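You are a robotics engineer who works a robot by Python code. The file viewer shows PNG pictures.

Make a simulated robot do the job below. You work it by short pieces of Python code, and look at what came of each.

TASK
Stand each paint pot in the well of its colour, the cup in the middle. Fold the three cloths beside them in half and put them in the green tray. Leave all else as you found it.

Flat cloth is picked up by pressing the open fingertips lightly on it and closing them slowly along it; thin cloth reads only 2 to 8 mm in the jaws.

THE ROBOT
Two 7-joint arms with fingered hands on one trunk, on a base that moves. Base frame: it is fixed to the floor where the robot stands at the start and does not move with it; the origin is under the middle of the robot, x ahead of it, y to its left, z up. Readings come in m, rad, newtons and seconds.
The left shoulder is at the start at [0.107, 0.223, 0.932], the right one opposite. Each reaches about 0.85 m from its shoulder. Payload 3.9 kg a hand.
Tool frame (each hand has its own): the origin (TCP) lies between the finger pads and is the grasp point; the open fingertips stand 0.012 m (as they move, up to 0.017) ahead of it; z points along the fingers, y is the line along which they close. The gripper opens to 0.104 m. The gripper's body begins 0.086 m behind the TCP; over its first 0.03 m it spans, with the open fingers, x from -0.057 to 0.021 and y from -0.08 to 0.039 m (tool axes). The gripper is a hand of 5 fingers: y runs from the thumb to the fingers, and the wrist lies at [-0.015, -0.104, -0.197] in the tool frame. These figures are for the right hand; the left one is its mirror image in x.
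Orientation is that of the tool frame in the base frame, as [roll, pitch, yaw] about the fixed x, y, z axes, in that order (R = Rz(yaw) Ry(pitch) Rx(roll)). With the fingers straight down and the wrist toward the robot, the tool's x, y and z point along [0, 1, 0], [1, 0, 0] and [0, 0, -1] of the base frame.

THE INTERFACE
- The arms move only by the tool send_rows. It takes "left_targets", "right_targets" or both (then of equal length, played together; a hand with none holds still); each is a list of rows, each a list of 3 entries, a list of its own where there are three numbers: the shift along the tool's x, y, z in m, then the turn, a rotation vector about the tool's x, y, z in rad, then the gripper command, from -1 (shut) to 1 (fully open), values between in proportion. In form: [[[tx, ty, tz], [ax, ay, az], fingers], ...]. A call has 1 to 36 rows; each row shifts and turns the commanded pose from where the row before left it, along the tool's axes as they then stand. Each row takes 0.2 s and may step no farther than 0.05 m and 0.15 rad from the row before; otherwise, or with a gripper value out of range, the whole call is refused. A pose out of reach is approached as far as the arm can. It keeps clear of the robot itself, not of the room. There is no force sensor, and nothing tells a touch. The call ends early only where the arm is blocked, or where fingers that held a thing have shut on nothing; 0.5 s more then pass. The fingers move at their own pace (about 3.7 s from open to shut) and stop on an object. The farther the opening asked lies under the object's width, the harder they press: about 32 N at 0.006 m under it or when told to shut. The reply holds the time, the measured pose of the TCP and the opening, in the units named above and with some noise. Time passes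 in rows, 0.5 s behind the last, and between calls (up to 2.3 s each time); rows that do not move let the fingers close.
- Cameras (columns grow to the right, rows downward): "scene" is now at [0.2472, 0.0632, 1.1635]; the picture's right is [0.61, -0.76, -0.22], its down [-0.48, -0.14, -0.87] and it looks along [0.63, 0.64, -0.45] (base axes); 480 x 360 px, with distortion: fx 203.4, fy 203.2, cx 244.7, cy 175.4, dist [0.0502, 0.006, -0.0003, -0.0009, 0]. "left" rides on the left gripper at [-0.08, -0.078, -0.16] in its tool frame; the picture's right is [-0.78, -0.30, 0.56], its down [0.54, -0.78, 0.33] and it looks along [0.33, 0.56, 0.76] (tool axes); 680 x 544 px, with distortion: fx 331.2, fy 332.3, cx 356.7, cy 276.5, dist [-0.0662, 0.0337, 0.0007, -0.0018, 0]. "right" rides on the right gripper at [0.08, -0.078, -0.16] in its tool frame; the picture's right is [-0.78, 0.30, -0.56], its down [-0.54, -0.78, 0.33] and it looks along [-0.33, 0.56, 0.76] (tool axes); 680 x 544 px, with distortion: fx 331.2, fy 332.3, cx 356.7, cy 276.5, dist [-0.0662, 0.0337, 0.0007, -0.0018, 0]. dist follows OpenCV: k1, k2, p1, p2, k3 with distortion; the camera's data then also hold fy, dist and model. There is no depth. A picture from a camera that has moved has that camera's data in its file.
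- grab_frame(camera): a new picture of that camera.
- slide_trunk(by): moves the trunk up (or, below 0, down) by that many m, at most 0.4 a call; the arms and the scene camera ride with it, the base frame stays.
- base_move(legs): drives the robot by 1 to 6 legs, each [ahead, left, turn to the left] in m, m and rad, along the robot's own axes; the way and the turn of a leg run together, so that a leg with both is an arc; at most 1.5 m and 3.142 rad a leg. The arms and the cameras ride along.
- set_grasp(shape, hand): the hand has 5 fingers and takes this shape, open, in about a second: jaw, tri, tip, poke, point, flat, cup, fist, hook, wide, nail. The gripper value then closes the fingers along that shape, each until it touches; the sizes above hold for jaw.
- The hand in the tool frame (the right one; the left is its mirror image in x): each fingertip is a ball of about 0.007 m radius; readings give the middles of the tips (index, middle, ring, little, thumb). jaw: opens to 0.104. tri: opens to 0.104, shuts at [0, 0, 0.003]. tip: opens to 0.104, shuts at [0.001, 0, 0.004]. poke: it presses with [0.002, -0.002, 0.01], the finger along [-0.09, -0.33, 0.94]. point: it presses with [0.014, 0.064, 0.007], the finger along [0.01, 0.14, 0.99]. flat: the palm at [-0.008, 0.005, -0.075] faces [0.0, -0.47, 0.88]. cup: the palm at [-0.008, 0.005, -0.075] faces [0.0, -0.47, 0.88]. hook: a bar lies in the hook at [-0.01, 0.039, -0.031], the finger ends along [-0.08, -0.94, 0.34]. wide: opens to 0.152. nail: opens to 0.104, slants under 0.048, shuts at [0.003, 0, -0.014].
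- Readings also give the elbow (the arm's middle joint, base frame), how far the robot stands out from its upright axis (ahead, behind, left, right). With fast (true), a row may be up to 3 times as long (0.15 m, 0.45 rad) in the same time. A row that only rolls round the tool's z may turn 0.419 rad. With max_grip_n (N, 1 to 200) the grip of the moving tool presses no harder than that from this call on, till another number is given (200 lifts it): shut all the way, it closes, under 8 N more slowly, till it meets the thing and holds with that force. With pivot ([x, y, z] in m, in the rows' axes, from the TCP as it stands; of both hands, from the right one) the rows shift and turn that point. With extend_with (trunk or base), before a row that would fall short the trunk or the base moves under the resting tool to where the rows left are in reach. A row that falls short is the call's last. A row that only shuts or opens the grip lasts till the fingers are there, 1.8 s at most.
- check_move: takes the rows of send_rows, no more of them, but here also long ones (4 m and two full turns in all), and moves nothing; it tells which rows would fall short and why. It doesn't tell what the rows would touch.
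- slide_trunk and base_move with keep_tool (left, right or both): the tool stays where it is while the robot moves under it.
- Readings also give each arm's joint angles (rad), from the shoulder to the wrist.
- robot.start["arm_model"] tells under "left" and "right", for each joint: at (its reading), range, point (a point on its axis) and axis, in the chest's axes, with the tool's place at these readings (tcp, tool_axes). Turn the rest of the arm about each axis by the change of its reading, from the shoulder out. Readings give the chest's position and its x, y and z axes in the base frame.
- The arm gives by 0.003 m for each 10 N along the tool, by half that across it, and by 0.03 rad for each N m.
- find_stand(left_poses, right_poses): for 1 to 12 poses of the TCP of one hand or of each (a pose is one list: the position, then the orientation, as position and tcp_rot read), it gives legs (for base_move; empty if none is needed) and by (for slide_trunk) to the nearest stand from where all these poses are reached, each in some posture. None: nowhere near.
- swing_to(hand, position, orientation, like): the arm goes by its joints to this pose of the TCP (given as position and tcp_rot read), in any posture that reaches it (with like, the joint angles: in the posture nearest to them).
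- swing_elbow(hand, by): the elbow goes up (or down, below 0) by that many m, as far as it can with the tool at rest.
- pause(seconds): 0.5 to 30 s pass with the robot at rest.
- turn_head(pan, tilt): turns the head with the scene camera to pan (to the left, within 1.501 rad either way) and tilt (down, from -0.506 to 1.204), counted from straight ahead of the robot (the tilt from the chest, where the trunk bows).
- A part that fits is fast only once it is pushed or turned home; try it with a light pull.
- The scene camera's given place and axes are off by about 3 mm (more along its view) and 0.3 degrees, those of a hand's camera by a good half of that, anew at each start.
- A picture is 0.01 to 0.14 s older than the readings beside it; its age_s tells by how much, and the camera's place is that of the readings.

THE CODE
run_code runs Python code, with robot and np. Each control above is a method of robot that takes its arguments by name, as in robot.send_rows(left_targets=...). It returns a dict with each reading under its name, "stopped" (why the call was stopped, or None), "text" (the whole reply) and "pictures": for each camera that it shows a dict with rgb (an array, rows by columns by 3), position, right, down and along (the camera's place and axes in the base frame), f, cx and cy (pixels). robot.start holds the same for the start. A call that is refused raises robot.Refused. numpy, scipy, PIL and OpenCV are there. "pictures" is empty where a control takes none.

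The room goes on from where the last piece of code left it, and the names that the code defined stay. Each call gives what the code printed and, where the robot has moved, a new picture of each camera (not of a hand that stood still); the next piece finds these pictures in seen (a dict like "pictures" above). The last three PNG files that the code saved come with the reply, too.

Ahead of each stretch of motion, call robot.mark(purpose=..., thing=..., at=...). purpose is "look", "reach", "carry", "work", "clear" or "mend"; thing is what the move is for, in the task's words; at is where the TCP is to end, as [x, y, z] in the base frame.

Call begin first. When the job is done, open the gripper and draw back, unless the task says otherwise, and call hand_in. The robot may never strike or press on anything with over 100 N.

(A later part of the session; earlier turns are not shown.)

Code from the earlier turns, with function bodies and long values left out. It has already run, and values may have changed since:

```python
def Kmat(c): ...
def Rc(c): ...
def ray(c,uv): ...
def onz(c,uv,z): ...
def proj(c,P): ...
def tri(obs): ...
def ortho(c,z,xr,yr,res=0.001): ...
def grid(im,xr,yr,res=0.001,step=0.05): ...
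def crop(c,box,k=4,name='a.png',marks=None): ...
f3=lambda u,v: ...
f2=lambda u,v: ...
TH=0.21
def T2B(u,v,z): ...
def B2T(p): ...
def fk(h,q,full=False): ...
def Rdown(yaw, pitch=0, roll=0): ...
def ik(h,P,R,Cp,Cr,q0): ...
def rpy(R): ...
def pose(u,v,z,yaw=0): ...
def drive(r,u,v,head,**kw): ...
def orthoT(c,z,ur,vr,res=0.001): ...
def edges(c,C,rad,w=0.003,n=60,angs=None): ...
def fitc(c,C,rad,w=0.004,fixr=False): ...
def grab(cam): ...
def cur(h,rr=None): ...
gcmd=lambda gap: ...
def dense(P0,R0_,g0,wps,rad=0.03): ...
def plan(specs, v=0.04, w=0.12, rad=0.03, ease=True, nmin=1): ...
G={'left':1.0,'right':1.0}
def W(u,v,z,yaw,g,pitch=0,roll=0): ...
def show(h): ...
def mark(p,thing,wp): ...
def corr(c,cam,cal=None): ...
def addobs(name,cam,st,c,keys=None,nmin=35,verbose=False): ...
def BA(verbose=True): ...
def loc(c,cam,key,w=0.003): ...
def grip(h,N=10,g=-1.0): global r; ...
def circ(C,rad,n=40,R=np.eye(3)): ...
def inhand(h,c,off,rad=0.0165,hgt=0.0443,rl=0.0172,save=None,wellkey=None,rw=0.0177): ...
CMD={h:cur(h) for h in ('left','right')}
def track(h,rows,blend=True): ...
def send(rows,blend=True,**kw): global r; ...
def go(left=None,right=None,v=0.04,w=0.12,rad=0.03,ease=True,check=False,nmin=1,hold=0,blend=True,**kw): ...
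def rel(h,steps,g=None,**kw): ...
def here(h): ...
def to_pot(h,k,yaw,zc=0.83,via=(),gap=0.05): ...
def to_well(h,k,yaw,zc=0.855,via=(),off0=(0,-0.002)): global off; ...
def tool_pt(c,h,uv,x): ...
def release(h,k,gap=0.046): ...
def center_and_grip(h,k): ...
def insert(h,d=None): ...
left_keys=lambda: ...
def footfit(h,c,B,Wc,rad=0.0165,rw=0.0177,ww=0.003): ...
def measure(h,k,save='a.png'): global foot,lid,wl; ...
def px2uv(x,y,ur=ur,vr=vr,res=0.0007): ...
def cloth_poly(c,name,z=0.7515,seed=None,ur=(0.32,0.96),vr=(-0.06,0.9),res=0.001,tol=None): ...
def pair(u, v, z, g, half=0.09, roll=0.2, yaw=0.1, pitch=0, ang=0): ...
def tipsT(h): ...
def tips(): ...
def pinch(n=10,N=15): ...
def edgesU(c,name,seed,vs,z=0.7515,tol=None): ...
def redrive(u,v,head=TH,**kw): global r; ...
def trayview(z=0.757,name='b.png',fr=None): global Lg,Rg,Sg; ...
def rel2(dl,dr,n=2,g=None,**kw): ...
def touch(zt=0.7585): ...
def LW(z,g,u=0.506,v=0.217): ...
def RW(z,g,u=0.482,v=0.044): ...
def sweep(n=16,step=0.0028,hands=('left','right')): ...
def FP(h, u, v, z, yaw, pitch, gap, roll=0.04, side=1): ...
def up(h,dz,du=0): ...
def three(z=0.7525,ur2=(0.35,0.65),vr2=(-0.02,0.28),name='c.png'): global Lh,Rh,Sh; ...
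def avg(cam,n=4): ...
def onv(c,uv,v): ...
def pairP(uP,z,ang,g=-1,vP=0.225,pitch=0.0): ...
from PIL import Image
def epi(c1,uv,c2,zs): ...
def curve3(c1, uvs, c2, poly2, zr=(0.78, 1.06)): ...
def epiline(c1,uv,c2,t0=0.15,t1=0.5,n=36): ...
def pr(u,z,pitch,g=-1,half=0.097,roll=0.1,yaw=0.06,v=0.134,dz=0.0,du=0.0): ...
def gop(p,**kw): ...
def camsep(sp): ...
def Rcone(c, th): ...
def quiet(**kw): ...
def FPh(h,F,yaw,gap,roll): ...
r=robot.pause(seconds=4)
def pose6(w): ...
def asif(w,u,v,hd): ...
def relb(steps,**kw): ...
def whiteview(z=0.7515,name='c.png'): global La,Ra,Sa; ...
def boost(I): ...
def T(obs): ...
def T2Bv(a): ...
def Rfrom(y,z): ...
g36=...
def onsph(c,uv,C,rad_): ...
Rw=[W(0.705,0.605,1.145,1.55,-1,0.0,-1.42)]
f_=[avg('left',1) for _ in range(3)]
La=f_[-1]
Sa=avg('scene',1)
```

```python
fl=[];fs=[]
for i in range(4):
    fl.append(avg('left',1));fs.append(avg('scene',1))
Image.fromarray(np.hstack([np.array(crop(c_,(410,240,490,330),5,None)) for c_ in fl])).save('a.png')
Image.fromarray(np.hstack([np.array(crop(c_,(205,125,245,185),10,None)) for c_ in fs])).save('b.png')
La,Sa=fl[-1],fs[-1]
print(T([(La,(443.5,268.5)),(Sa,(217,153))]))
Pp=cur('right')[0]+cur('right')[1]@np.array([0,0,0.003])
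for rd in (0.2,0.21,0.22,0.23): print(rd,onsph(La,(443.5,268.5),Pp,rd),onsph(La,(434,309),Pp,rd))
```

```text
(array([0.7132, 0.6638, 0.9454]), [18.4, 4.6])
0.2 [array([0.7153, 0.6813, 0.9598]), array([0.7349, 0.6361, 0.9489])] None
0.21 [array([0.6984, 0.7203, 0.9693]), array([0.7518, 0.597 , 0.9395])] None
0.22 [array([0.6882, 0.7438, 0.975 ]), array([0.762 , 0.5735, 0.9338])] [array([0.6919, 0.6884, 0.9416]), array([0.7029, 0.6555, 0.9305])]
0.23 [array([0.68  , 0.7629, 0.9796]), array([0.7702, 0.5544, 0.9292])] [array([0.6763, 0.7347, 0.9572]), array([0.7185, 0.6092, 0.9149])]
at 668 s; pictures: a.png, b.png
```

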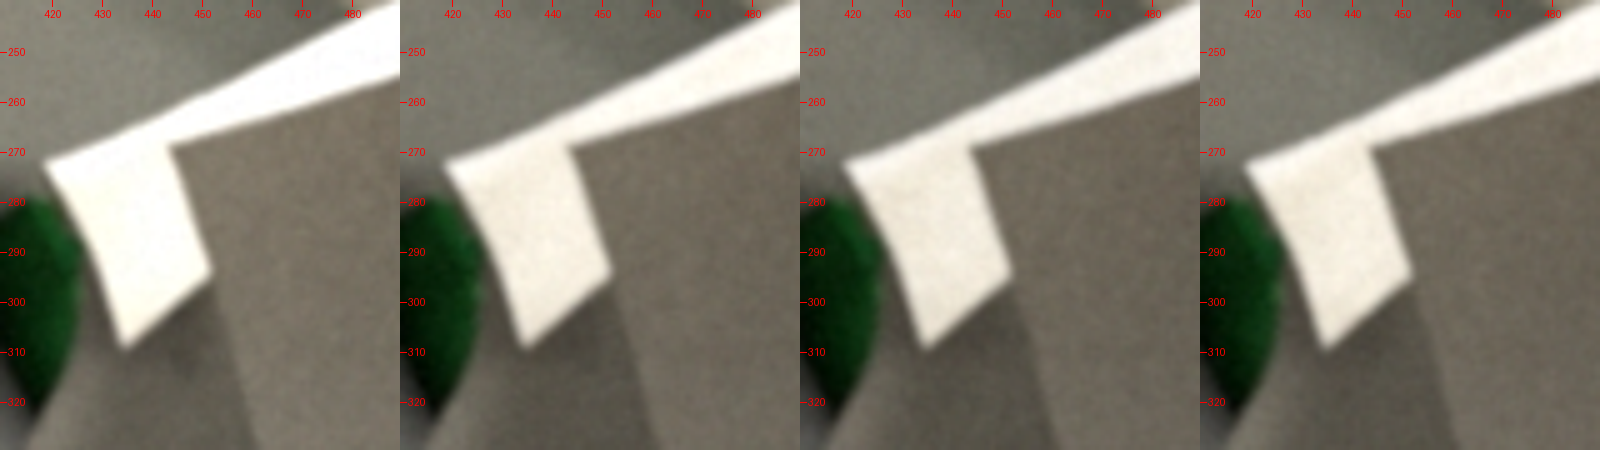

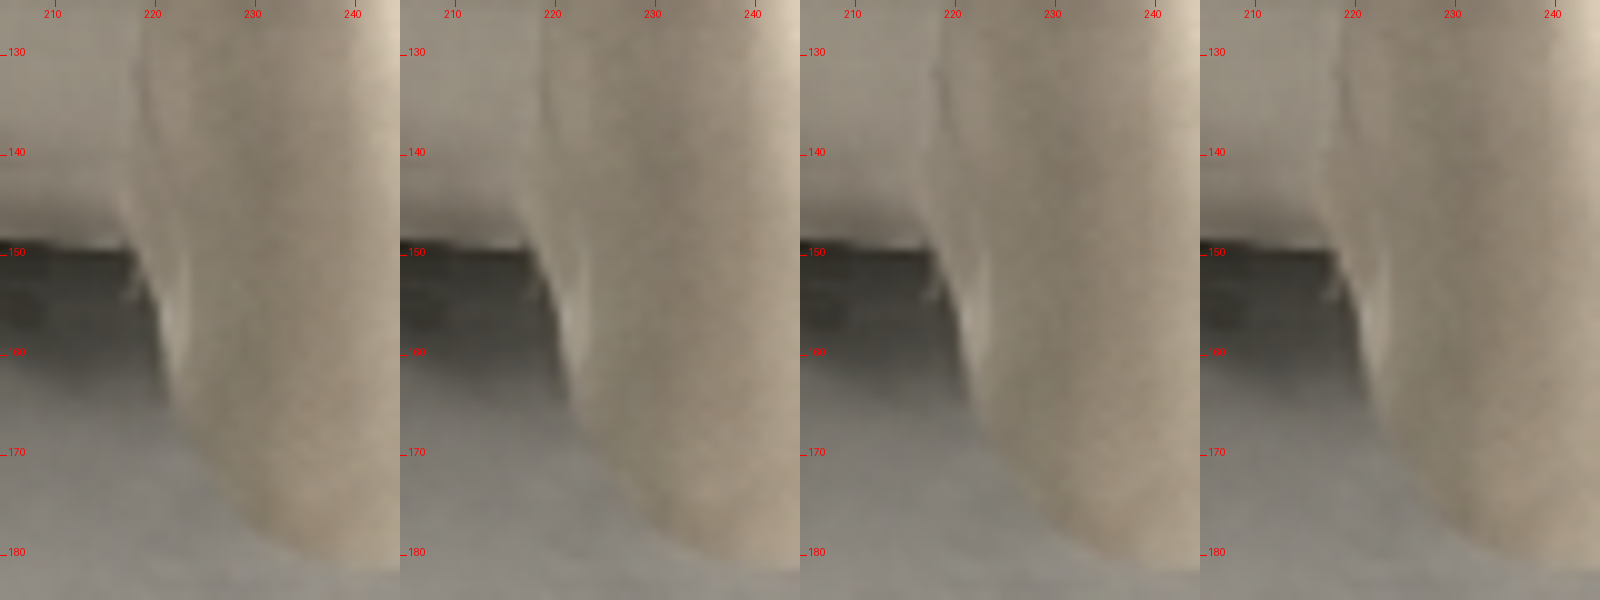

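```python
La,Sa=avg('left',2),avg('scene',6)
print('FR',T([(La,(443.5,268.5)),(Sa,(216.5,145))]))
print('NL',T([(La,(434,309)),(Sa,(217.3,154))]))
print('bottom',T([(La,(400,364)),(Sa,(228,176))]))
for uv in [(443.5,268.5),(434,309),(418.5,272),(400,364),(468,376),(472,404)]:
    d=ray(La,np.array(uv,float));print(uv,[ (np.round(B2T(La['position']+t*d),3).tolist(),np.round(proj(Sa,La['position']+t*d),1).tolist()) for t in (0.24,0.26,0.28,0.30,0.33)])
polyS=[(216.5,145),(218.5,150),(220.3,156),(221.3,163),(222.5,168)]
print('bottom edge',np.round(curve3(La,[(443.5,268.5),(448,282),(452,295),(458,318),(464,345),(468,375)],Sa,polyS),4))
polyS=[(216.5,145),(218,138),(218.5,130),(219.5,120),(222,111)]
print('side edge',np.round(curve3(La,[(443.5,268.5),(465,262),(490,254),(530,239),(580,223)],Sa,polyS),4))
I=crop(Sa,(200,100,265,190),10,None);Image.fromarray(boost(np.array(I))).save('a.png') if isinstance(boost(np.array(I)),np.ndarray) else boost(np.array(I)).save('a.png')
```

```text
FR (array([0.7209, 0.6655, 0.9546]), [2.4, 0.6])
NL (array([0.7013, 0.6611, 0.9328]), [0.6, 0.1])
bottom (array([0.6829, 0.6274, 0.8641]), [5.3, 1.5])
(443.5, 268.5) [([0.714, 0.683, 0.96], [210.0, 143.8]), ([0.722, 0.665, 0.956], [216.5, 143.8]), ([0.73, 0.647, 0.952], [222.9, 143.8]), ([0.738, 0.63, 0.947], [229.1, 143.8]), ([0.749, 0.603, 0.941], [238.2, 143.7])]
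(434, 309) [([0.694, 0.682, 0.939], [209.9, 153.5]), ([0.7, 0.664, 0.933], [216.4, 154.2]), ([0.706, 0.645, 0.927], [222.7, 154.9]), ([0.712, 0.627, 0.921], [228.9, 155.5]), ([0.721, 0.6, 0.912], [237.9, 156.4])]
(418.5, 272) [([0.72, 0.69, 0.945], [208.9, 146.3]), ([0.729, 0.673, 0.94], [215.1, 146.4]), ([0.737, 0.656, 0.934], [221.2, 146.6]), ([0.745, 0.638, 0.929], [227.1, 146.7]), ([0.758, 0.612, 0.92], [235.7, 146.9])]
(400, 364) [([0.671, 0.691, 0.902], [206.7, 167.4]), ([0.675, 0.674, 0.892], [212.8, 169.0]), ([0.679, 0.657, 0.883], [218.7, 170.5]), ([0.683, 0.639, 0.874], [224.5, 172.1]), ([0.69, 0.614, 0.86], [232.9, 174.3])]
(468, 376) [([0.645, 0.672, 0.935], [209.4, 166.0]), ([0.647, 0.654, 0.928], [216.2, 167.7]), ([0.649, 0.635, 0.922], [222.9, 169.3]), ([0.651, 0.616, 0.916], [229.4, 170.8]), ([0.654, 0.588, 0.906], [239.1, 173.2])]
(472, 404) [([0.629, 0.674, 0.929], [208.0, 171.6]), ([0.63, 0.655, 0.922], [214.7, 173.7]), ([0.63, 0.636, 0.915], [221.4, 175.7]), ([0.631, 0.617, 0.908], [228.0, 177.7]), ([0.632, 0.589, 0.897], [237.6, 180.6])]
bottom edge [[0.722  0.6657 0.9561 1.1925]
 [0.7126 0.6616 0.9527 0.0596]
 [0.7039 0.6568 0.949  0.0232]
 [0.6884 0.6493 0.942  0.0468]
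 [0.6697 0.6433 0.9339 0.0754]
 [0.6499 0.6367 0.9231 0.9076]]
side edge [[0.7224 0.6649 0.9559 0.0712]
 [0.7184 0.6605 0.9713 0.0598]
 [0.7142 0.656  0.9889 0.0486]
 [0.7084 0.6507 1.0166 0.0943]
 [0.7003 0.6444 1.0474 0.1097]]
at 676 s; pictures: a.png
```

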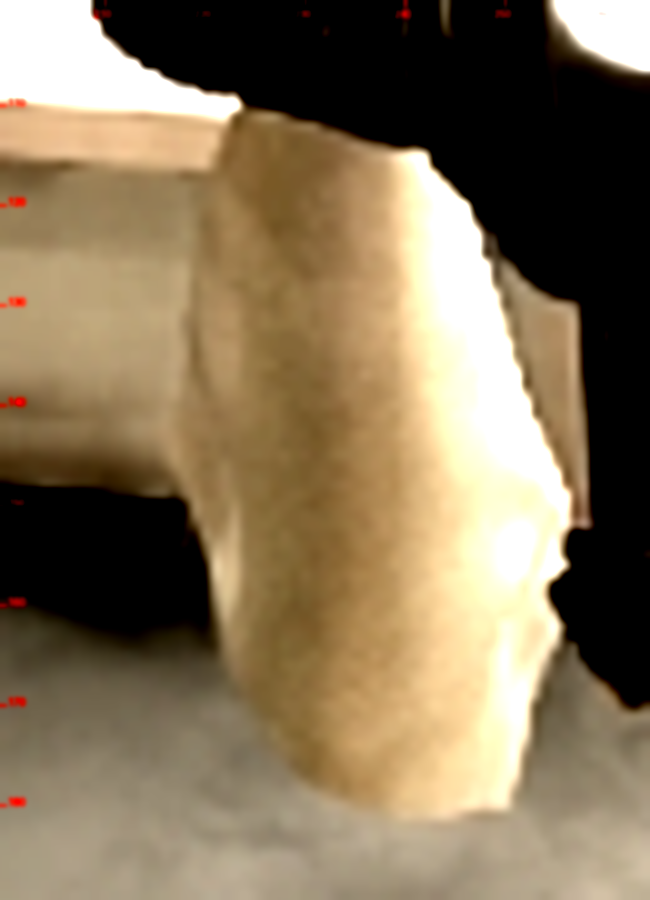

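```python
Cf=np.array([0.722,0.665,0.956]);dgf=np.array([-0.773,-0.473,0.423])
for yw in (-0.4,-0.55,-0.7,-0.85):
    Rl_=Rdown(TH+yw,0,-1.5);Pl=T2B(*(Cf+0.02*dgf))-Rl_@np.array([0,0,0.003])
    wp=[(Pl-Rl_@np.array([0,0,0.035]),Rl_,g36),(Pl,Rl_,g36)]
    print(yw,quiet(left=wp),np.round(B2T(Pl+Rl_@np.array([0.015,-0.104,-0.197])),3),np.round(B2T(Pl+Rl_@np.array([0,0.06,-0.1])),3))
Rl_=Rdown(TH-0.62,0,-1.5);Pl=T2B(*(Cf+0.02*dgf))-Rl_@np.array([0,0,0.003])
wp=[(Pl-Rl_@np.array([0,0,0.038]),Rl_,g36)]
mark('reach','white cloth',Pl)
La0=La
go(left=wp,v=0.02,w=0.09)
La,Sa=avg('left',2),avg('scene',4)
crop(Sa,(180,100,270,190),8,'a.png');crop(La,(300,160,600,460),3,'b.png')
```

```text
-0.4 (True, '5 every row is in reach\nleft \n') [0.689 0.881 0.964] [0.802 0.727 0.972]
-0.55 (False, '7 left hand would fall short: row 5 (row 5: the arm is stretched; short by 0.01 m and 0.07 rad; another posture of the arm reaches the last pose; with extend_with the robot looks for a place from which the rows are in reach)\nleft \n') [0.723 0.881 0.964] [0.811 0.712 0.972]
-0.7 (False, '8 left hand would fall short: row 5, 6 (row 5: the arm is stretched; short by 0.017 m and 0.105 rad; the last pose is in reach with the trunk moved by -0.15 m; with extend_with the robot looks for a place from which the rows are in reach)\nleft \n') [0.756 0.876 0.964] [0.819 0.695 0.972]
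-0.85 (False, '9 left hand would fall short: row 5, 6, 7 (row 5: the arm is stretched; short by 0.014 m and 0.105 rad; the last pose is in reach with the trunk moved by -0.2 m; with extend_with the robot looks for a place from which the rows are in reach)\nleft \n') [0.789 0.866 0.964] [0.823 0.678 0.972]
8 left hand would fall short: row 6, 7, 8 (row 6: the arm is stretched; short by 0.011 m and 0.07 rad; the last pose is in reach with the trunk moved by -0.15 m; with extend_with the robot looks for a place from which the rows are in reach)
left 
Traceback (most recent call last):
  File "code212", line 10, in <module>
    go(left=wp,v=0.02,w=0.09)
    ~~^^^^^^^^^^^^^^^^^^^^^^^
  File "code26", line 28, in go
    if not check: raise RuntimeError('not in reach')
                  ^^^^^^^^^^^^^^^^^^^^^^^^^^^^^^^^^^
RuntimeError: not in reach
at 682 s; pictures: scene
```

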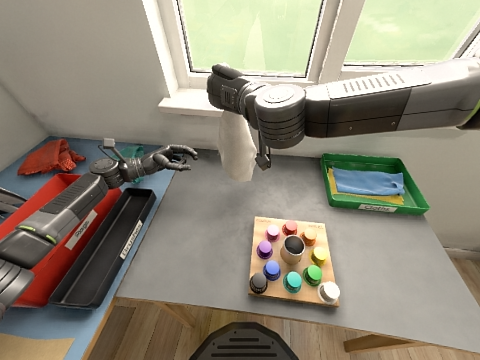

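```python
best=None
for yw in (-0.52,-0.48,-0.44,-0.40):
    Rl_=Rdown(TH+yw,0,-1.45);Pl=T2B(*(Cf+0.02*dgf))-Rl_@np.array([0,0,0.003])
    wp=[(Pl-Rl_@np.array([0,0,0.036]),Rl_,g36),(Pl+Rl_@np.array([0,0.008,0]),Rl_,g36)]
    ok,tx=quiet(left=wp,v=0.02,w=0.09,rad=0.005);print(yw,ok)
    if ok: break
mark('reach','white cloth',Pl)
La0=La
go(left=wp[:1],v=0.02,w=0.09)
La,Sa=avg('left',2),avg('scene',4)
crop(Sa,(180,100,270,190),8,'a.png');crop(La,(300,160,600,460),3,'b.png')
```

```text
-0.52 False
-0.48 True
left t 688.9 uvz [0.7249 0.6903 0.9694] rot [-1.451 -0.214 -0.296] gap 0.0352 q [ 1.31  0.25 -0.88  0.22  2.4  -1.58 -0.26] elb [0.44 0.84 1.05] stop None
at 690 s; pictures: scene, left, a.png, b.png
```

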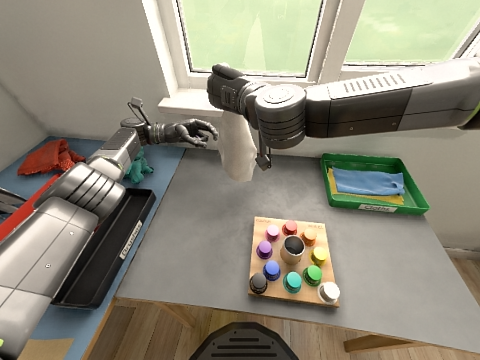

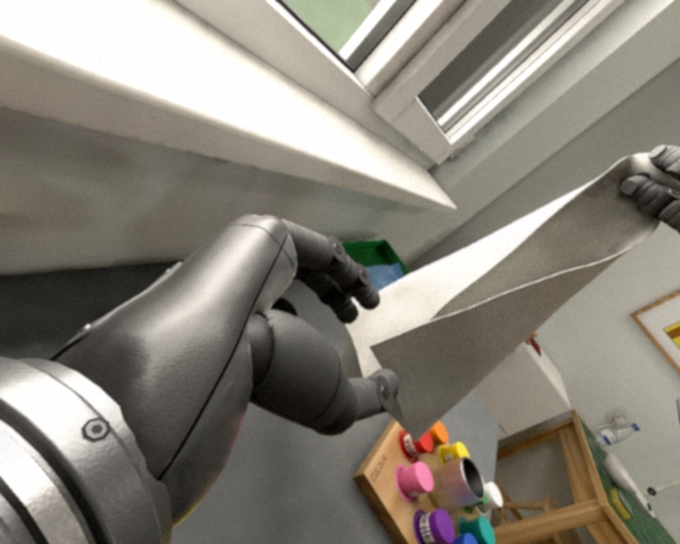

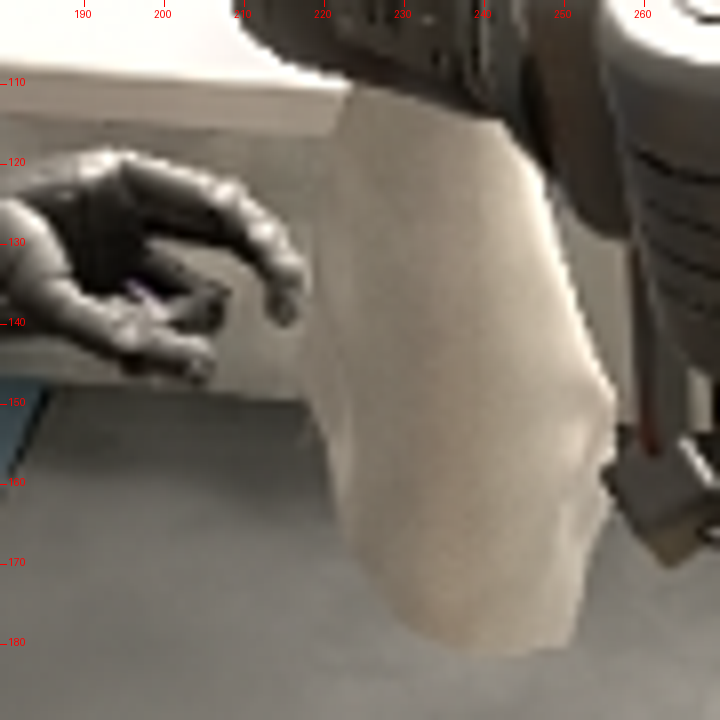

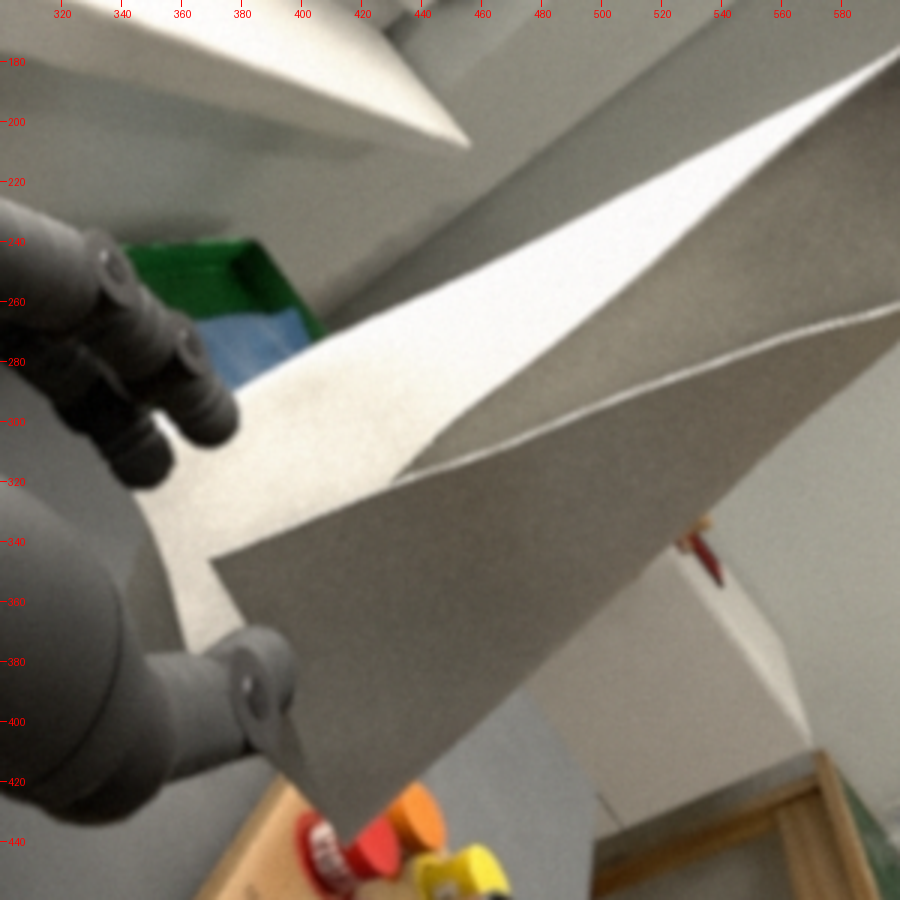

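```python
print('FR',T([(La0,(443.5,268.5)),(La,(369,346.5))]),T([(La0,(443.5,268.5)),(La,(369,346.5)),(Sa,(216.5,144.5))]))
print('FR side',np.round(curve3(La,[(400,333),(430,320.5),(480,303),(540,281)],La0,[(443.5,268.5),(465,262),(490,254),(510,247),(530,239),(580,223),(630,210),(680,200)]),4))
print('NL side',np.round(curve3(La,[(432,318),(450,299),(500,262),(550,217)],La0,[(434,309),(452,294),(510,247),(520,239),(560,215),(600,188),(640,160)]),4))
print('NL bottom',np.round(curve3(La,[(345,326),(352,343),(358,360),(362,374)],La0,[(418.5,272),(425,284),(430,297),(434,309)]),4))
Pc_,Rc0=Pl,Rl_
for nm,p in (('FR',Cf),('NL',np.array([0.7013,0.6611,0.9328]))): print(nm,np.round(Rl_.T@(T2B(*p)-Pl),4))
```

```text
FR (array([0.7207, 0.6682, 0.957 ]), [0.4, 0.5]) (array([0.7211, 0.665 , 0.9554]), [1.7, 1.1, 0.3])
FR side [[0.7165 0.6606 0.9771 0.1099]
 [0.7123 0.6548 0.9962 0.2161]
 [0.7046 0.6513 1.027  0.1633]
 [0.6957 0.6421 1.0606 0.4133]]
NL side [[0.7124 0.6478 0.9959 0.127 ]
 [0.7158 0.642  1.0113 0.0853]
 [0.717  0.6329 1.0487 0.2494]
 [0.7219 0.6205 1.0874 0.5092]]
NL bottom [[0.7431 0.6244 0.924  0.0676]
 [0.7287 0.6329 0.9259 0.0641]
 [0.7158 0.641  0.9271 0.0184]
 [0.7063 0.6493 0.9287 0.0446]]
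FR [ 0.0103  0.0093 -0.0114]
NL [ 0.0317 -0.0072  0.0043]
at 690 s; pictures: none, as the robot has not moved
```

```python
Cf=np.array([0.7208,0.6675,0.9567]);dgf=np.array([-0.74,-0.52,0.43]);dgf/=np.linalg.norm(dgf)
Pl=T2B(*(Cf+0.019*dgf))-Rl_@np.array([0,0,0.003])
mark('reach','white cloth',Pl)
go(left=[(Pl,Rl_,g36)],v=0.012)
La,Sa=avg('left',2),avg('scene',3)
print(proj(La,T2B(*Cf)),proj(La,cur('left')[0]+cur('left')[1]@np.array([0,0,0.003])))
crop(La,(280,220,500,440),4,'b.png')
```

```text
left t 691.6 uvz [0.7083 0.6604 0.9658] rot [-1.451 -0.212 -0.296] gap 0.0352 q [ 1.16  0.38 -0.86  0.67  2.39 -1.37 -0.12] elb [0.4  0.88 1.01] stop None
[335.0814 333.6399] [367.1579 341.5491]
at 696 s; pictures: scene, left, b.png
```

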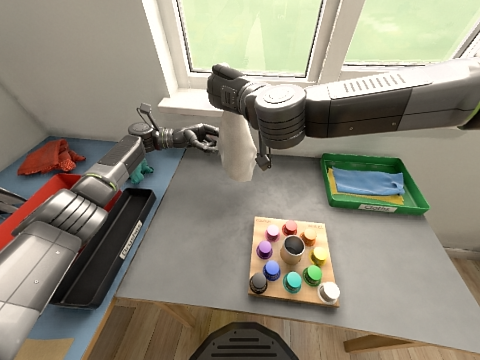

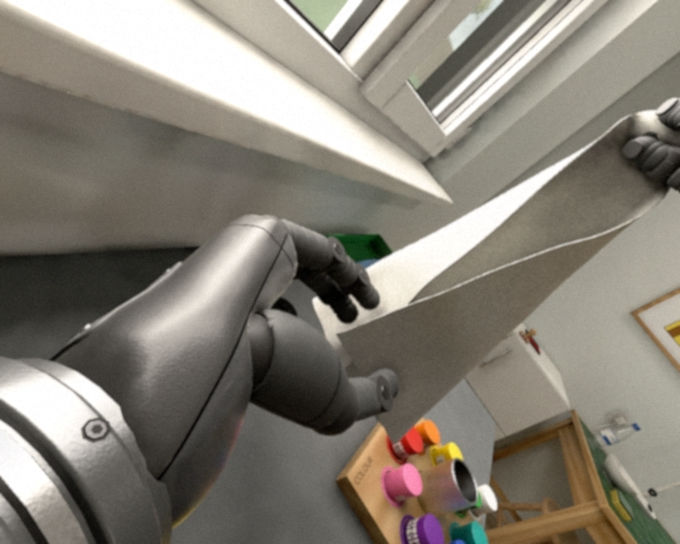

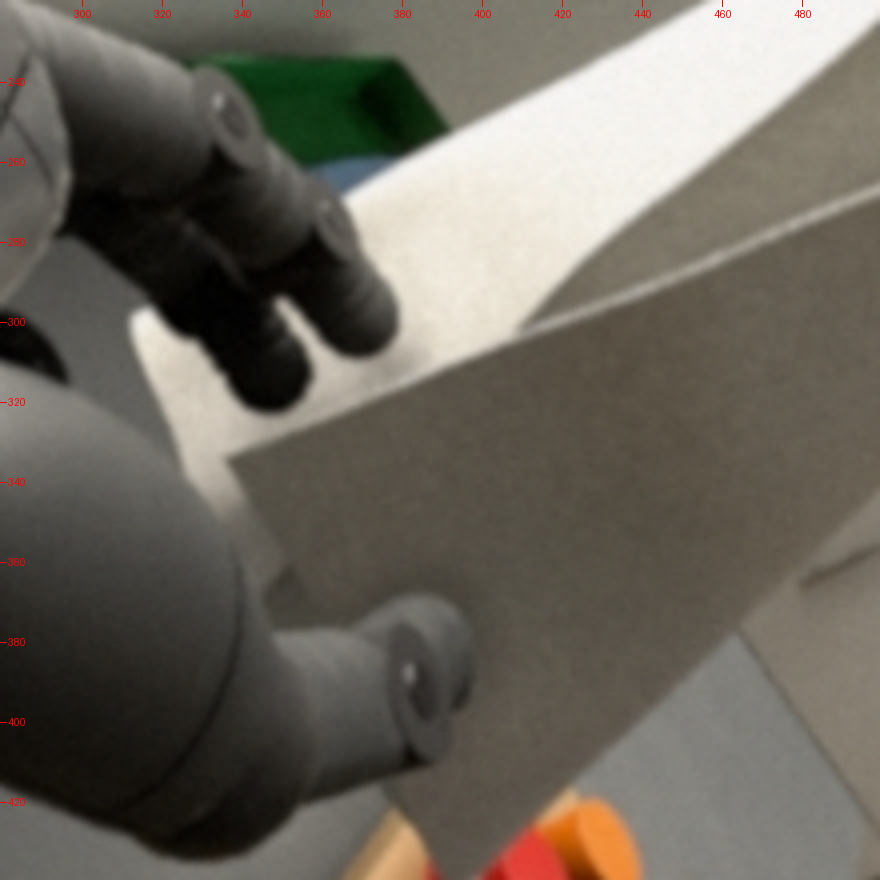

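```python
send({'left_targets':[[[0,0,0],[0,0,0],-1]]},False,max_grip_n=20)
La,Sa=avg('left',2),avg('scene',3)
print(r['left_fingertips'])
crop(La,(280,220,500,440),4,'b.png')
```

```text
left t 702.0 uvz [0.7079 0.66   0.9655] rot [-1.451 -0.212 -0.296] gap 0.0 q [ 1.16  0.38 -0.86  0.67  2.39 -1.37 -0.12] elb [0.4  0.88 1.01] stop None
[[-0.0117, -0.0008, 0.0034], [0.0091, 0.0001, 0.004], [0.0257, -0.0078, -0.0603], [0.0362, -0.0068, -0.0669], [-0.001, -0.0059, 0.0027]]
at 706 s; pictures: scene, left, b.png
```

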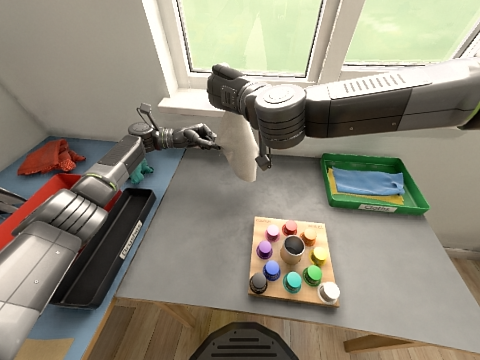

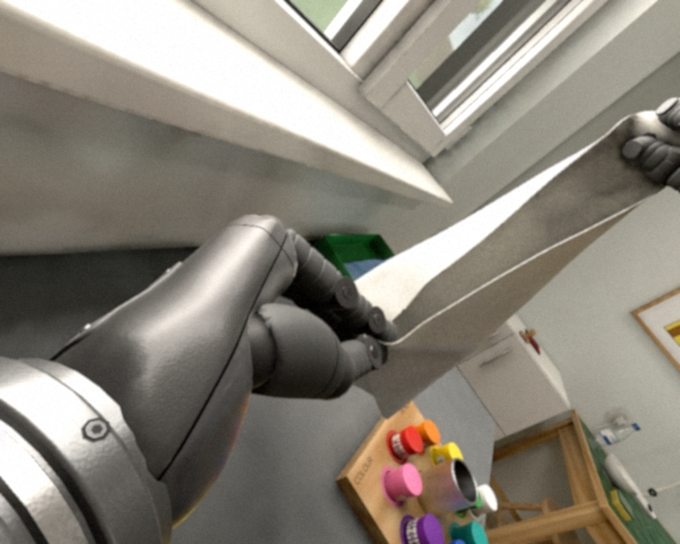

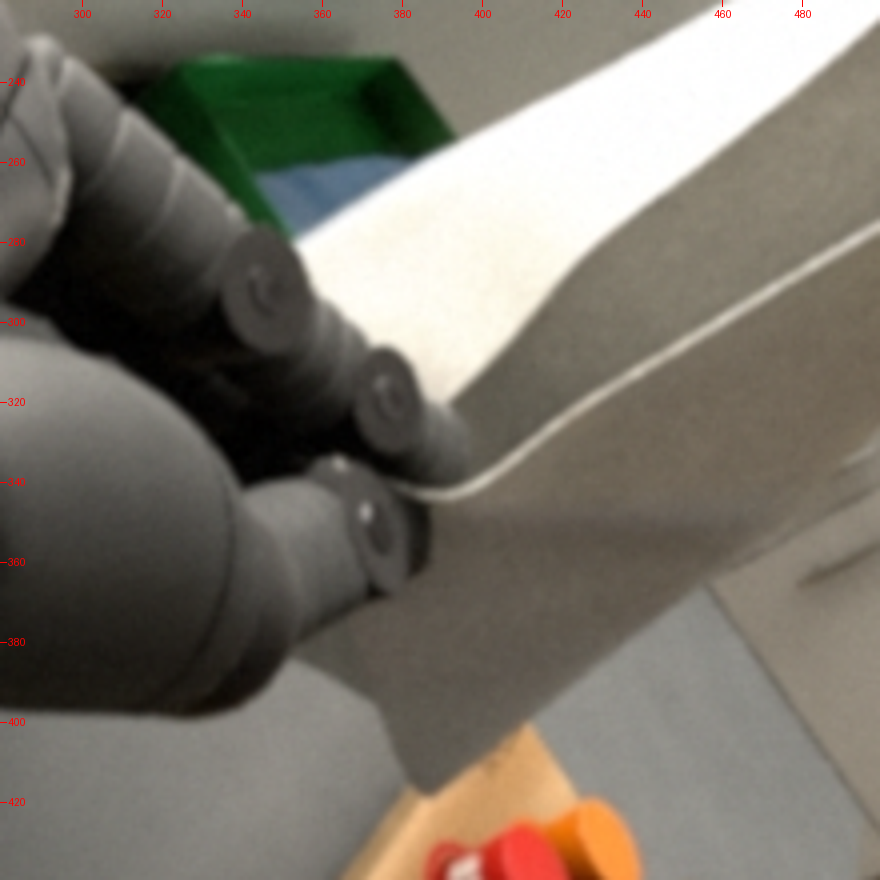

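```python
pp=pr(0.70,1.08,0.22,half=0.099,roll=0.1,yaw=0.12)
Le_,Re_=[asif(w_,0.115,0.236,TH) for w_ in pp]
print(B2T(Le_[0]),B2T(Re_[0]))
Rw=[W(0.712,0.51,1.12,1.0,-1,0.15,-0.65),Re_]
Lw=[W(0.71,0.66,1.01,-0.25,-1,0.08,-0.9),Le_]
sp={'left':dense(*CMD['left'],G['left'],Lw,rad=0.06),'right':dense(*CMD['right'],G['right'],Rw,rad=0.06)}
print(camsep(sp));print(quiet(left=Lw,right=Rw,v=0.025,w=0.11,rad=0.06))
```

```text
[0.7171 0.455  1.08  ] [0.6976 0.258  1.08  ]
[[0.188 0.182 0.178 0.177 0.181 0.188 0.182 0.181 0.184 0.19  0.198]
 [0.346 0.335 0.319 0.304 0.288 0.267 0.221 0.184 0.149 0.12  0.099]]
(True, '20 every row is in reach\nleft \n')
at 710 s; pictures: scene
```

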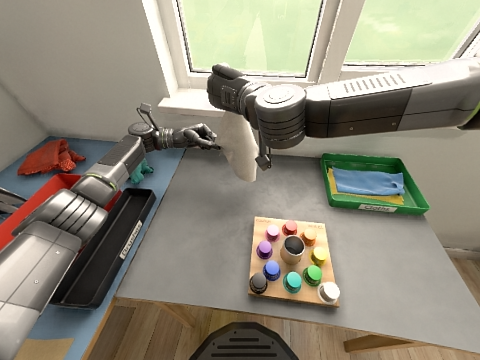

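```python
Le_,Re_=[asif(w_,0.115,0.236,0.0) for w_ in pp]
print(B2T(Le_[0]),B2T(Re_[0]))
Rw=[W(0.712,0.53,1.125,1.0,-1,0.15,-0.65),Re_]
Lw=[W(0.71,0.68,1.01,-0.25,-1,0.08,-0.9),Le_]
sp={'left':dense(*CMD['left'],G['left'],Lw,rad=0.06),'right':dense(*CMD['right'],G['right'],Rw,rad=0.06)}
cs_=camsep(sp);print(cs_);assert cs_[0].max()<0.21 and cs_[1].min()>0.07
mark('carry','white cloth',Re_)
go(left=Lw,right=Rw,v=0.025,w=0.1,rad=0.06)
La,Ra,Sa=avg('left',1),avg('right',1),avg('scene',2)
crop(Sa,(200,70,350,220),6,'a.png')
```

```text
[0.717  0.5776 1.08  ] [0.739  0.3809 1.08  ]
[[0.188 0.183 0.18  0.18  0.182 0.185 0.186 0.183 0.184 0.19  0.198]
 [0.346 0.335 0.319 0.303 0.284 0.26  0.222 0.181 0.147 0.118 0.099]]
left t 716.5 uvz [0.717  0.5771 1.0805] rot [-0.052 -0.238 -0.012] gap 0.0 q [ 1.85  0.39 -1.51  1.62  1.01 -1.26  1.23] elb [0.43 0.88 1.2 ] stop None
right t 716.5 uvz [0.7384 0.3809 1.08  ] rot [ 0.145 -0.194  0.225] gap 0.0 q [ 1.98  0.9  -1.68  1.77 -1.91  1.01 -2.22] elb [0.42 0.08 1.21] stop None
at 718 s; pictures: scene, right, left, a.png
```

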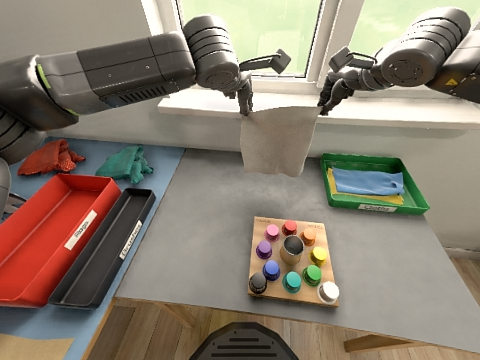

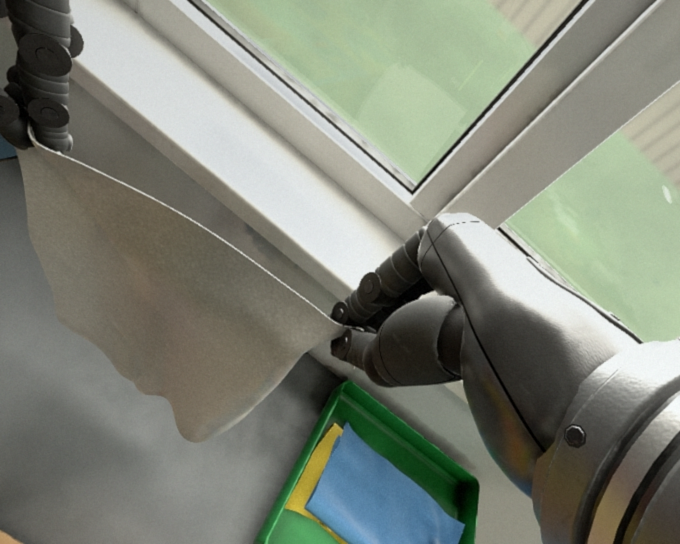

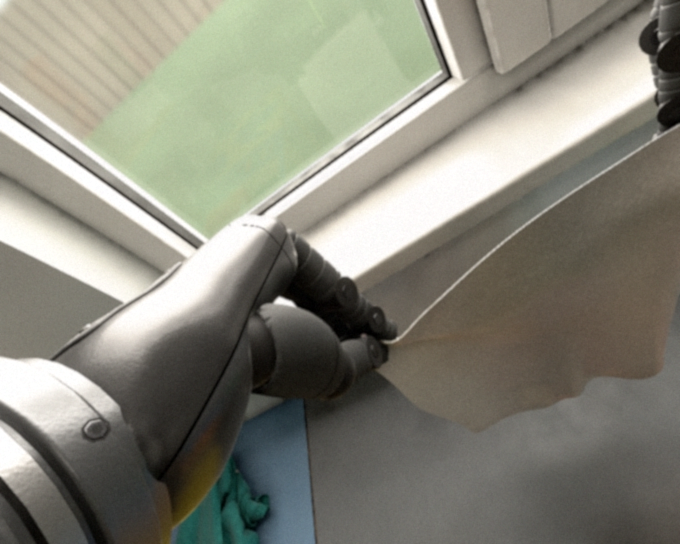

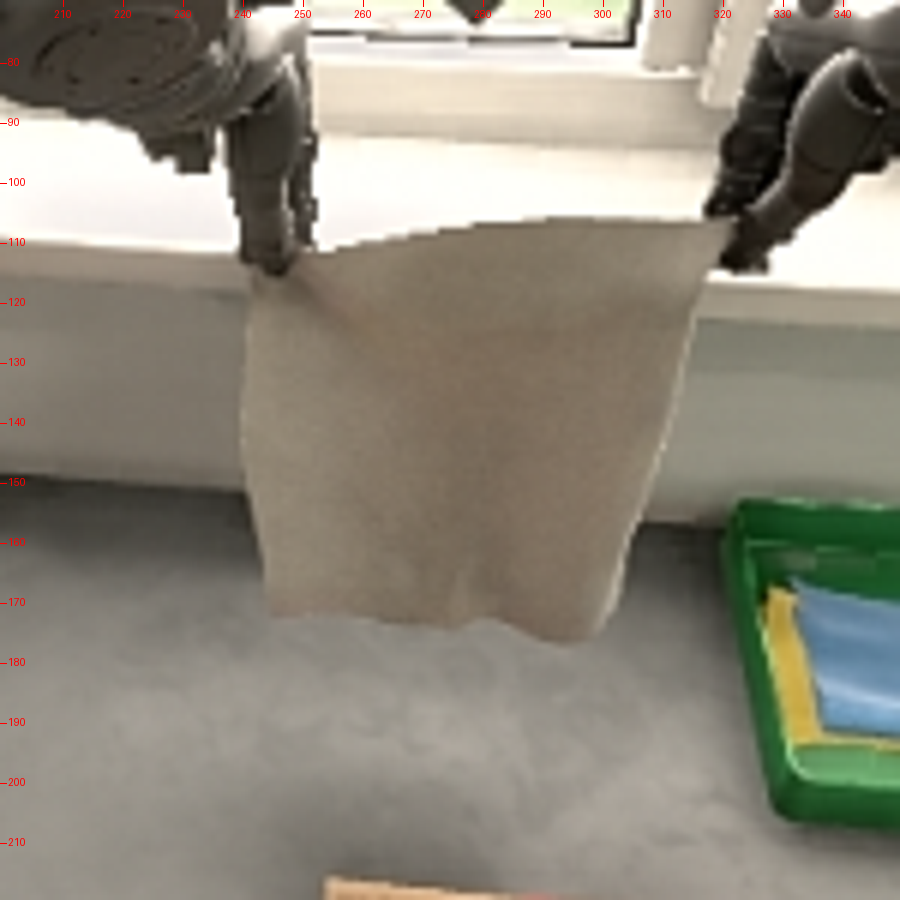

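```python
robot.mark(purpose='carry',thing='white cloth',at=[float(a) for a in pp[1][0]])
redrive(0.115,0.236)
La,Ra,Sa=avg('left',1),avg('right',1),avg('scene',2)
crop(Sa,(200,70,350,220),6,'a.png')
```

```text
base [0.1141 0.2349 0.    ] 0.21 None 720.6
left t 720.6 uvz [0.7006 0.2327 1.0799] rot [-0.052 -0.238 -0.12 ] gap 0.0 q [ 1.85  0.39 -1.51  1.62  1.01 -1.26  1.23] elb [0.45 0.56 1.2 ] stop None
right t 720.6 uvz [0.7006 0.035  1.08  ] rot [ 0.145 -0.193  0.115] gap 0.0 q [ 1.98  0.9  -1.68  1.77 -1.91  1.01 -2.22] elb [ 0.35 -0.23  1.21] stop None
at 723 s; pictures: scene, right, left, a.png
```

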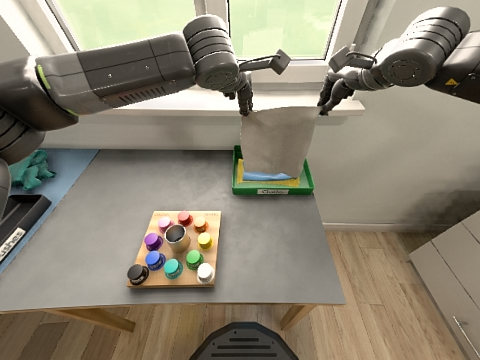

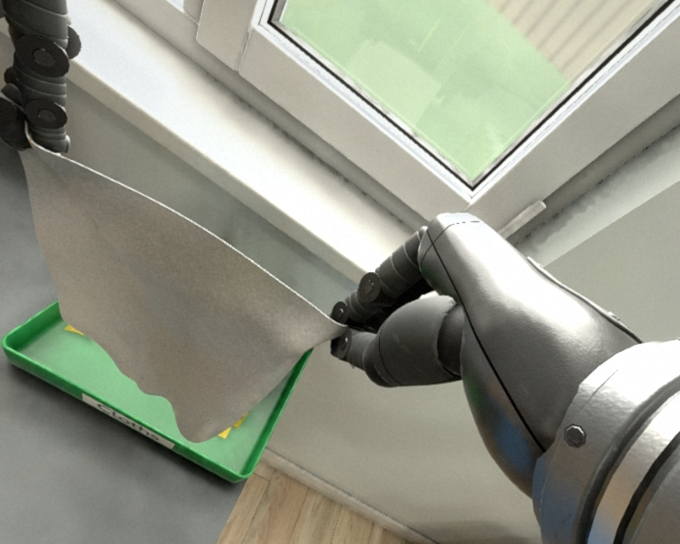

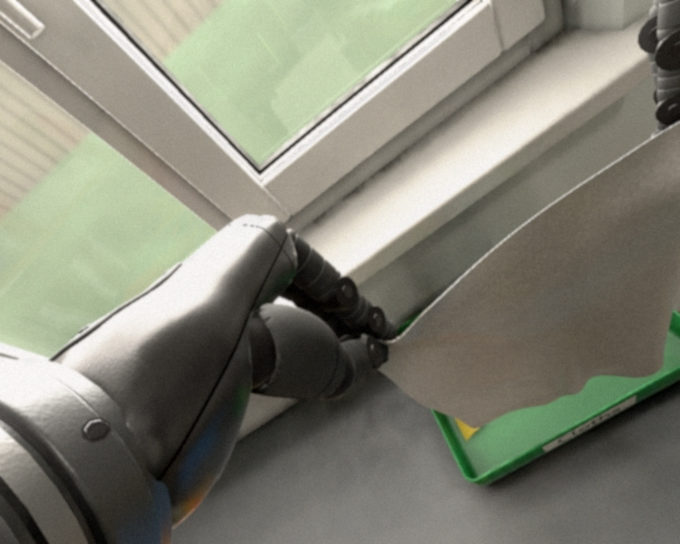

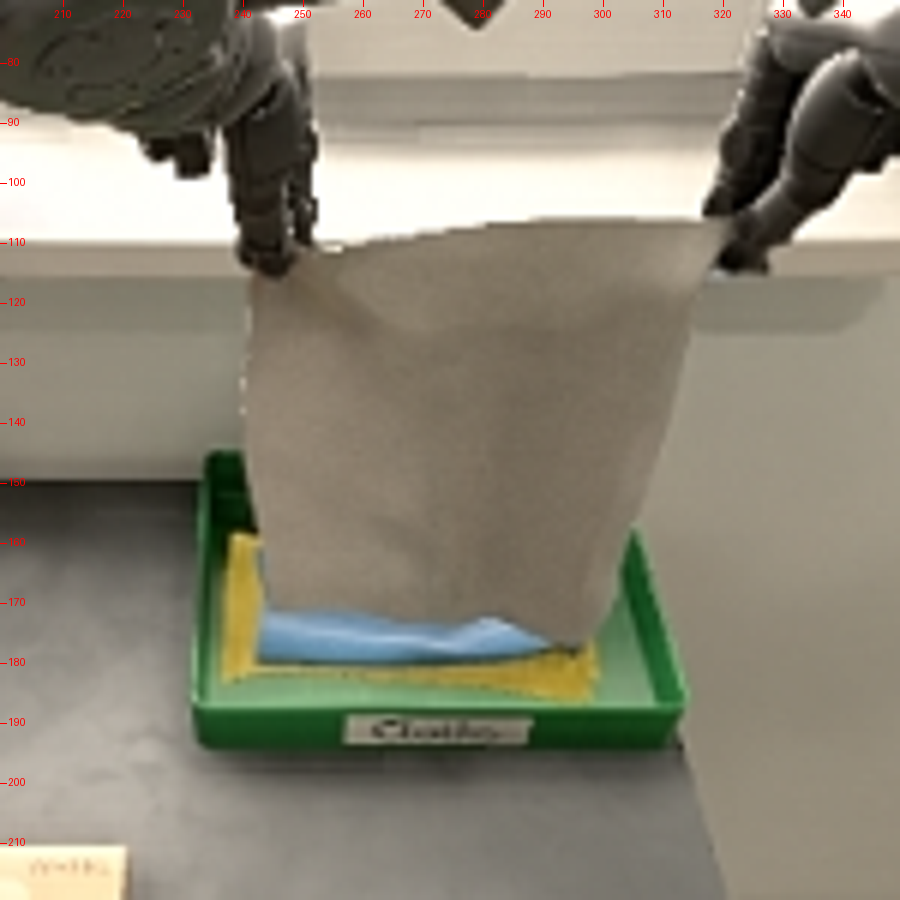

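```python
La,Ra,Sa=avg('left',2),avg('right',2),avg('scene',3)
crop(La,(360,110,680,450),3,'a.png');crop(Ra,(0,120,380,460),3,'b.png');crop(Sa,(230,95,335,195),9,'c.png')
```

```text
at 723 s; pictures: a.png, b.png, c.png
```

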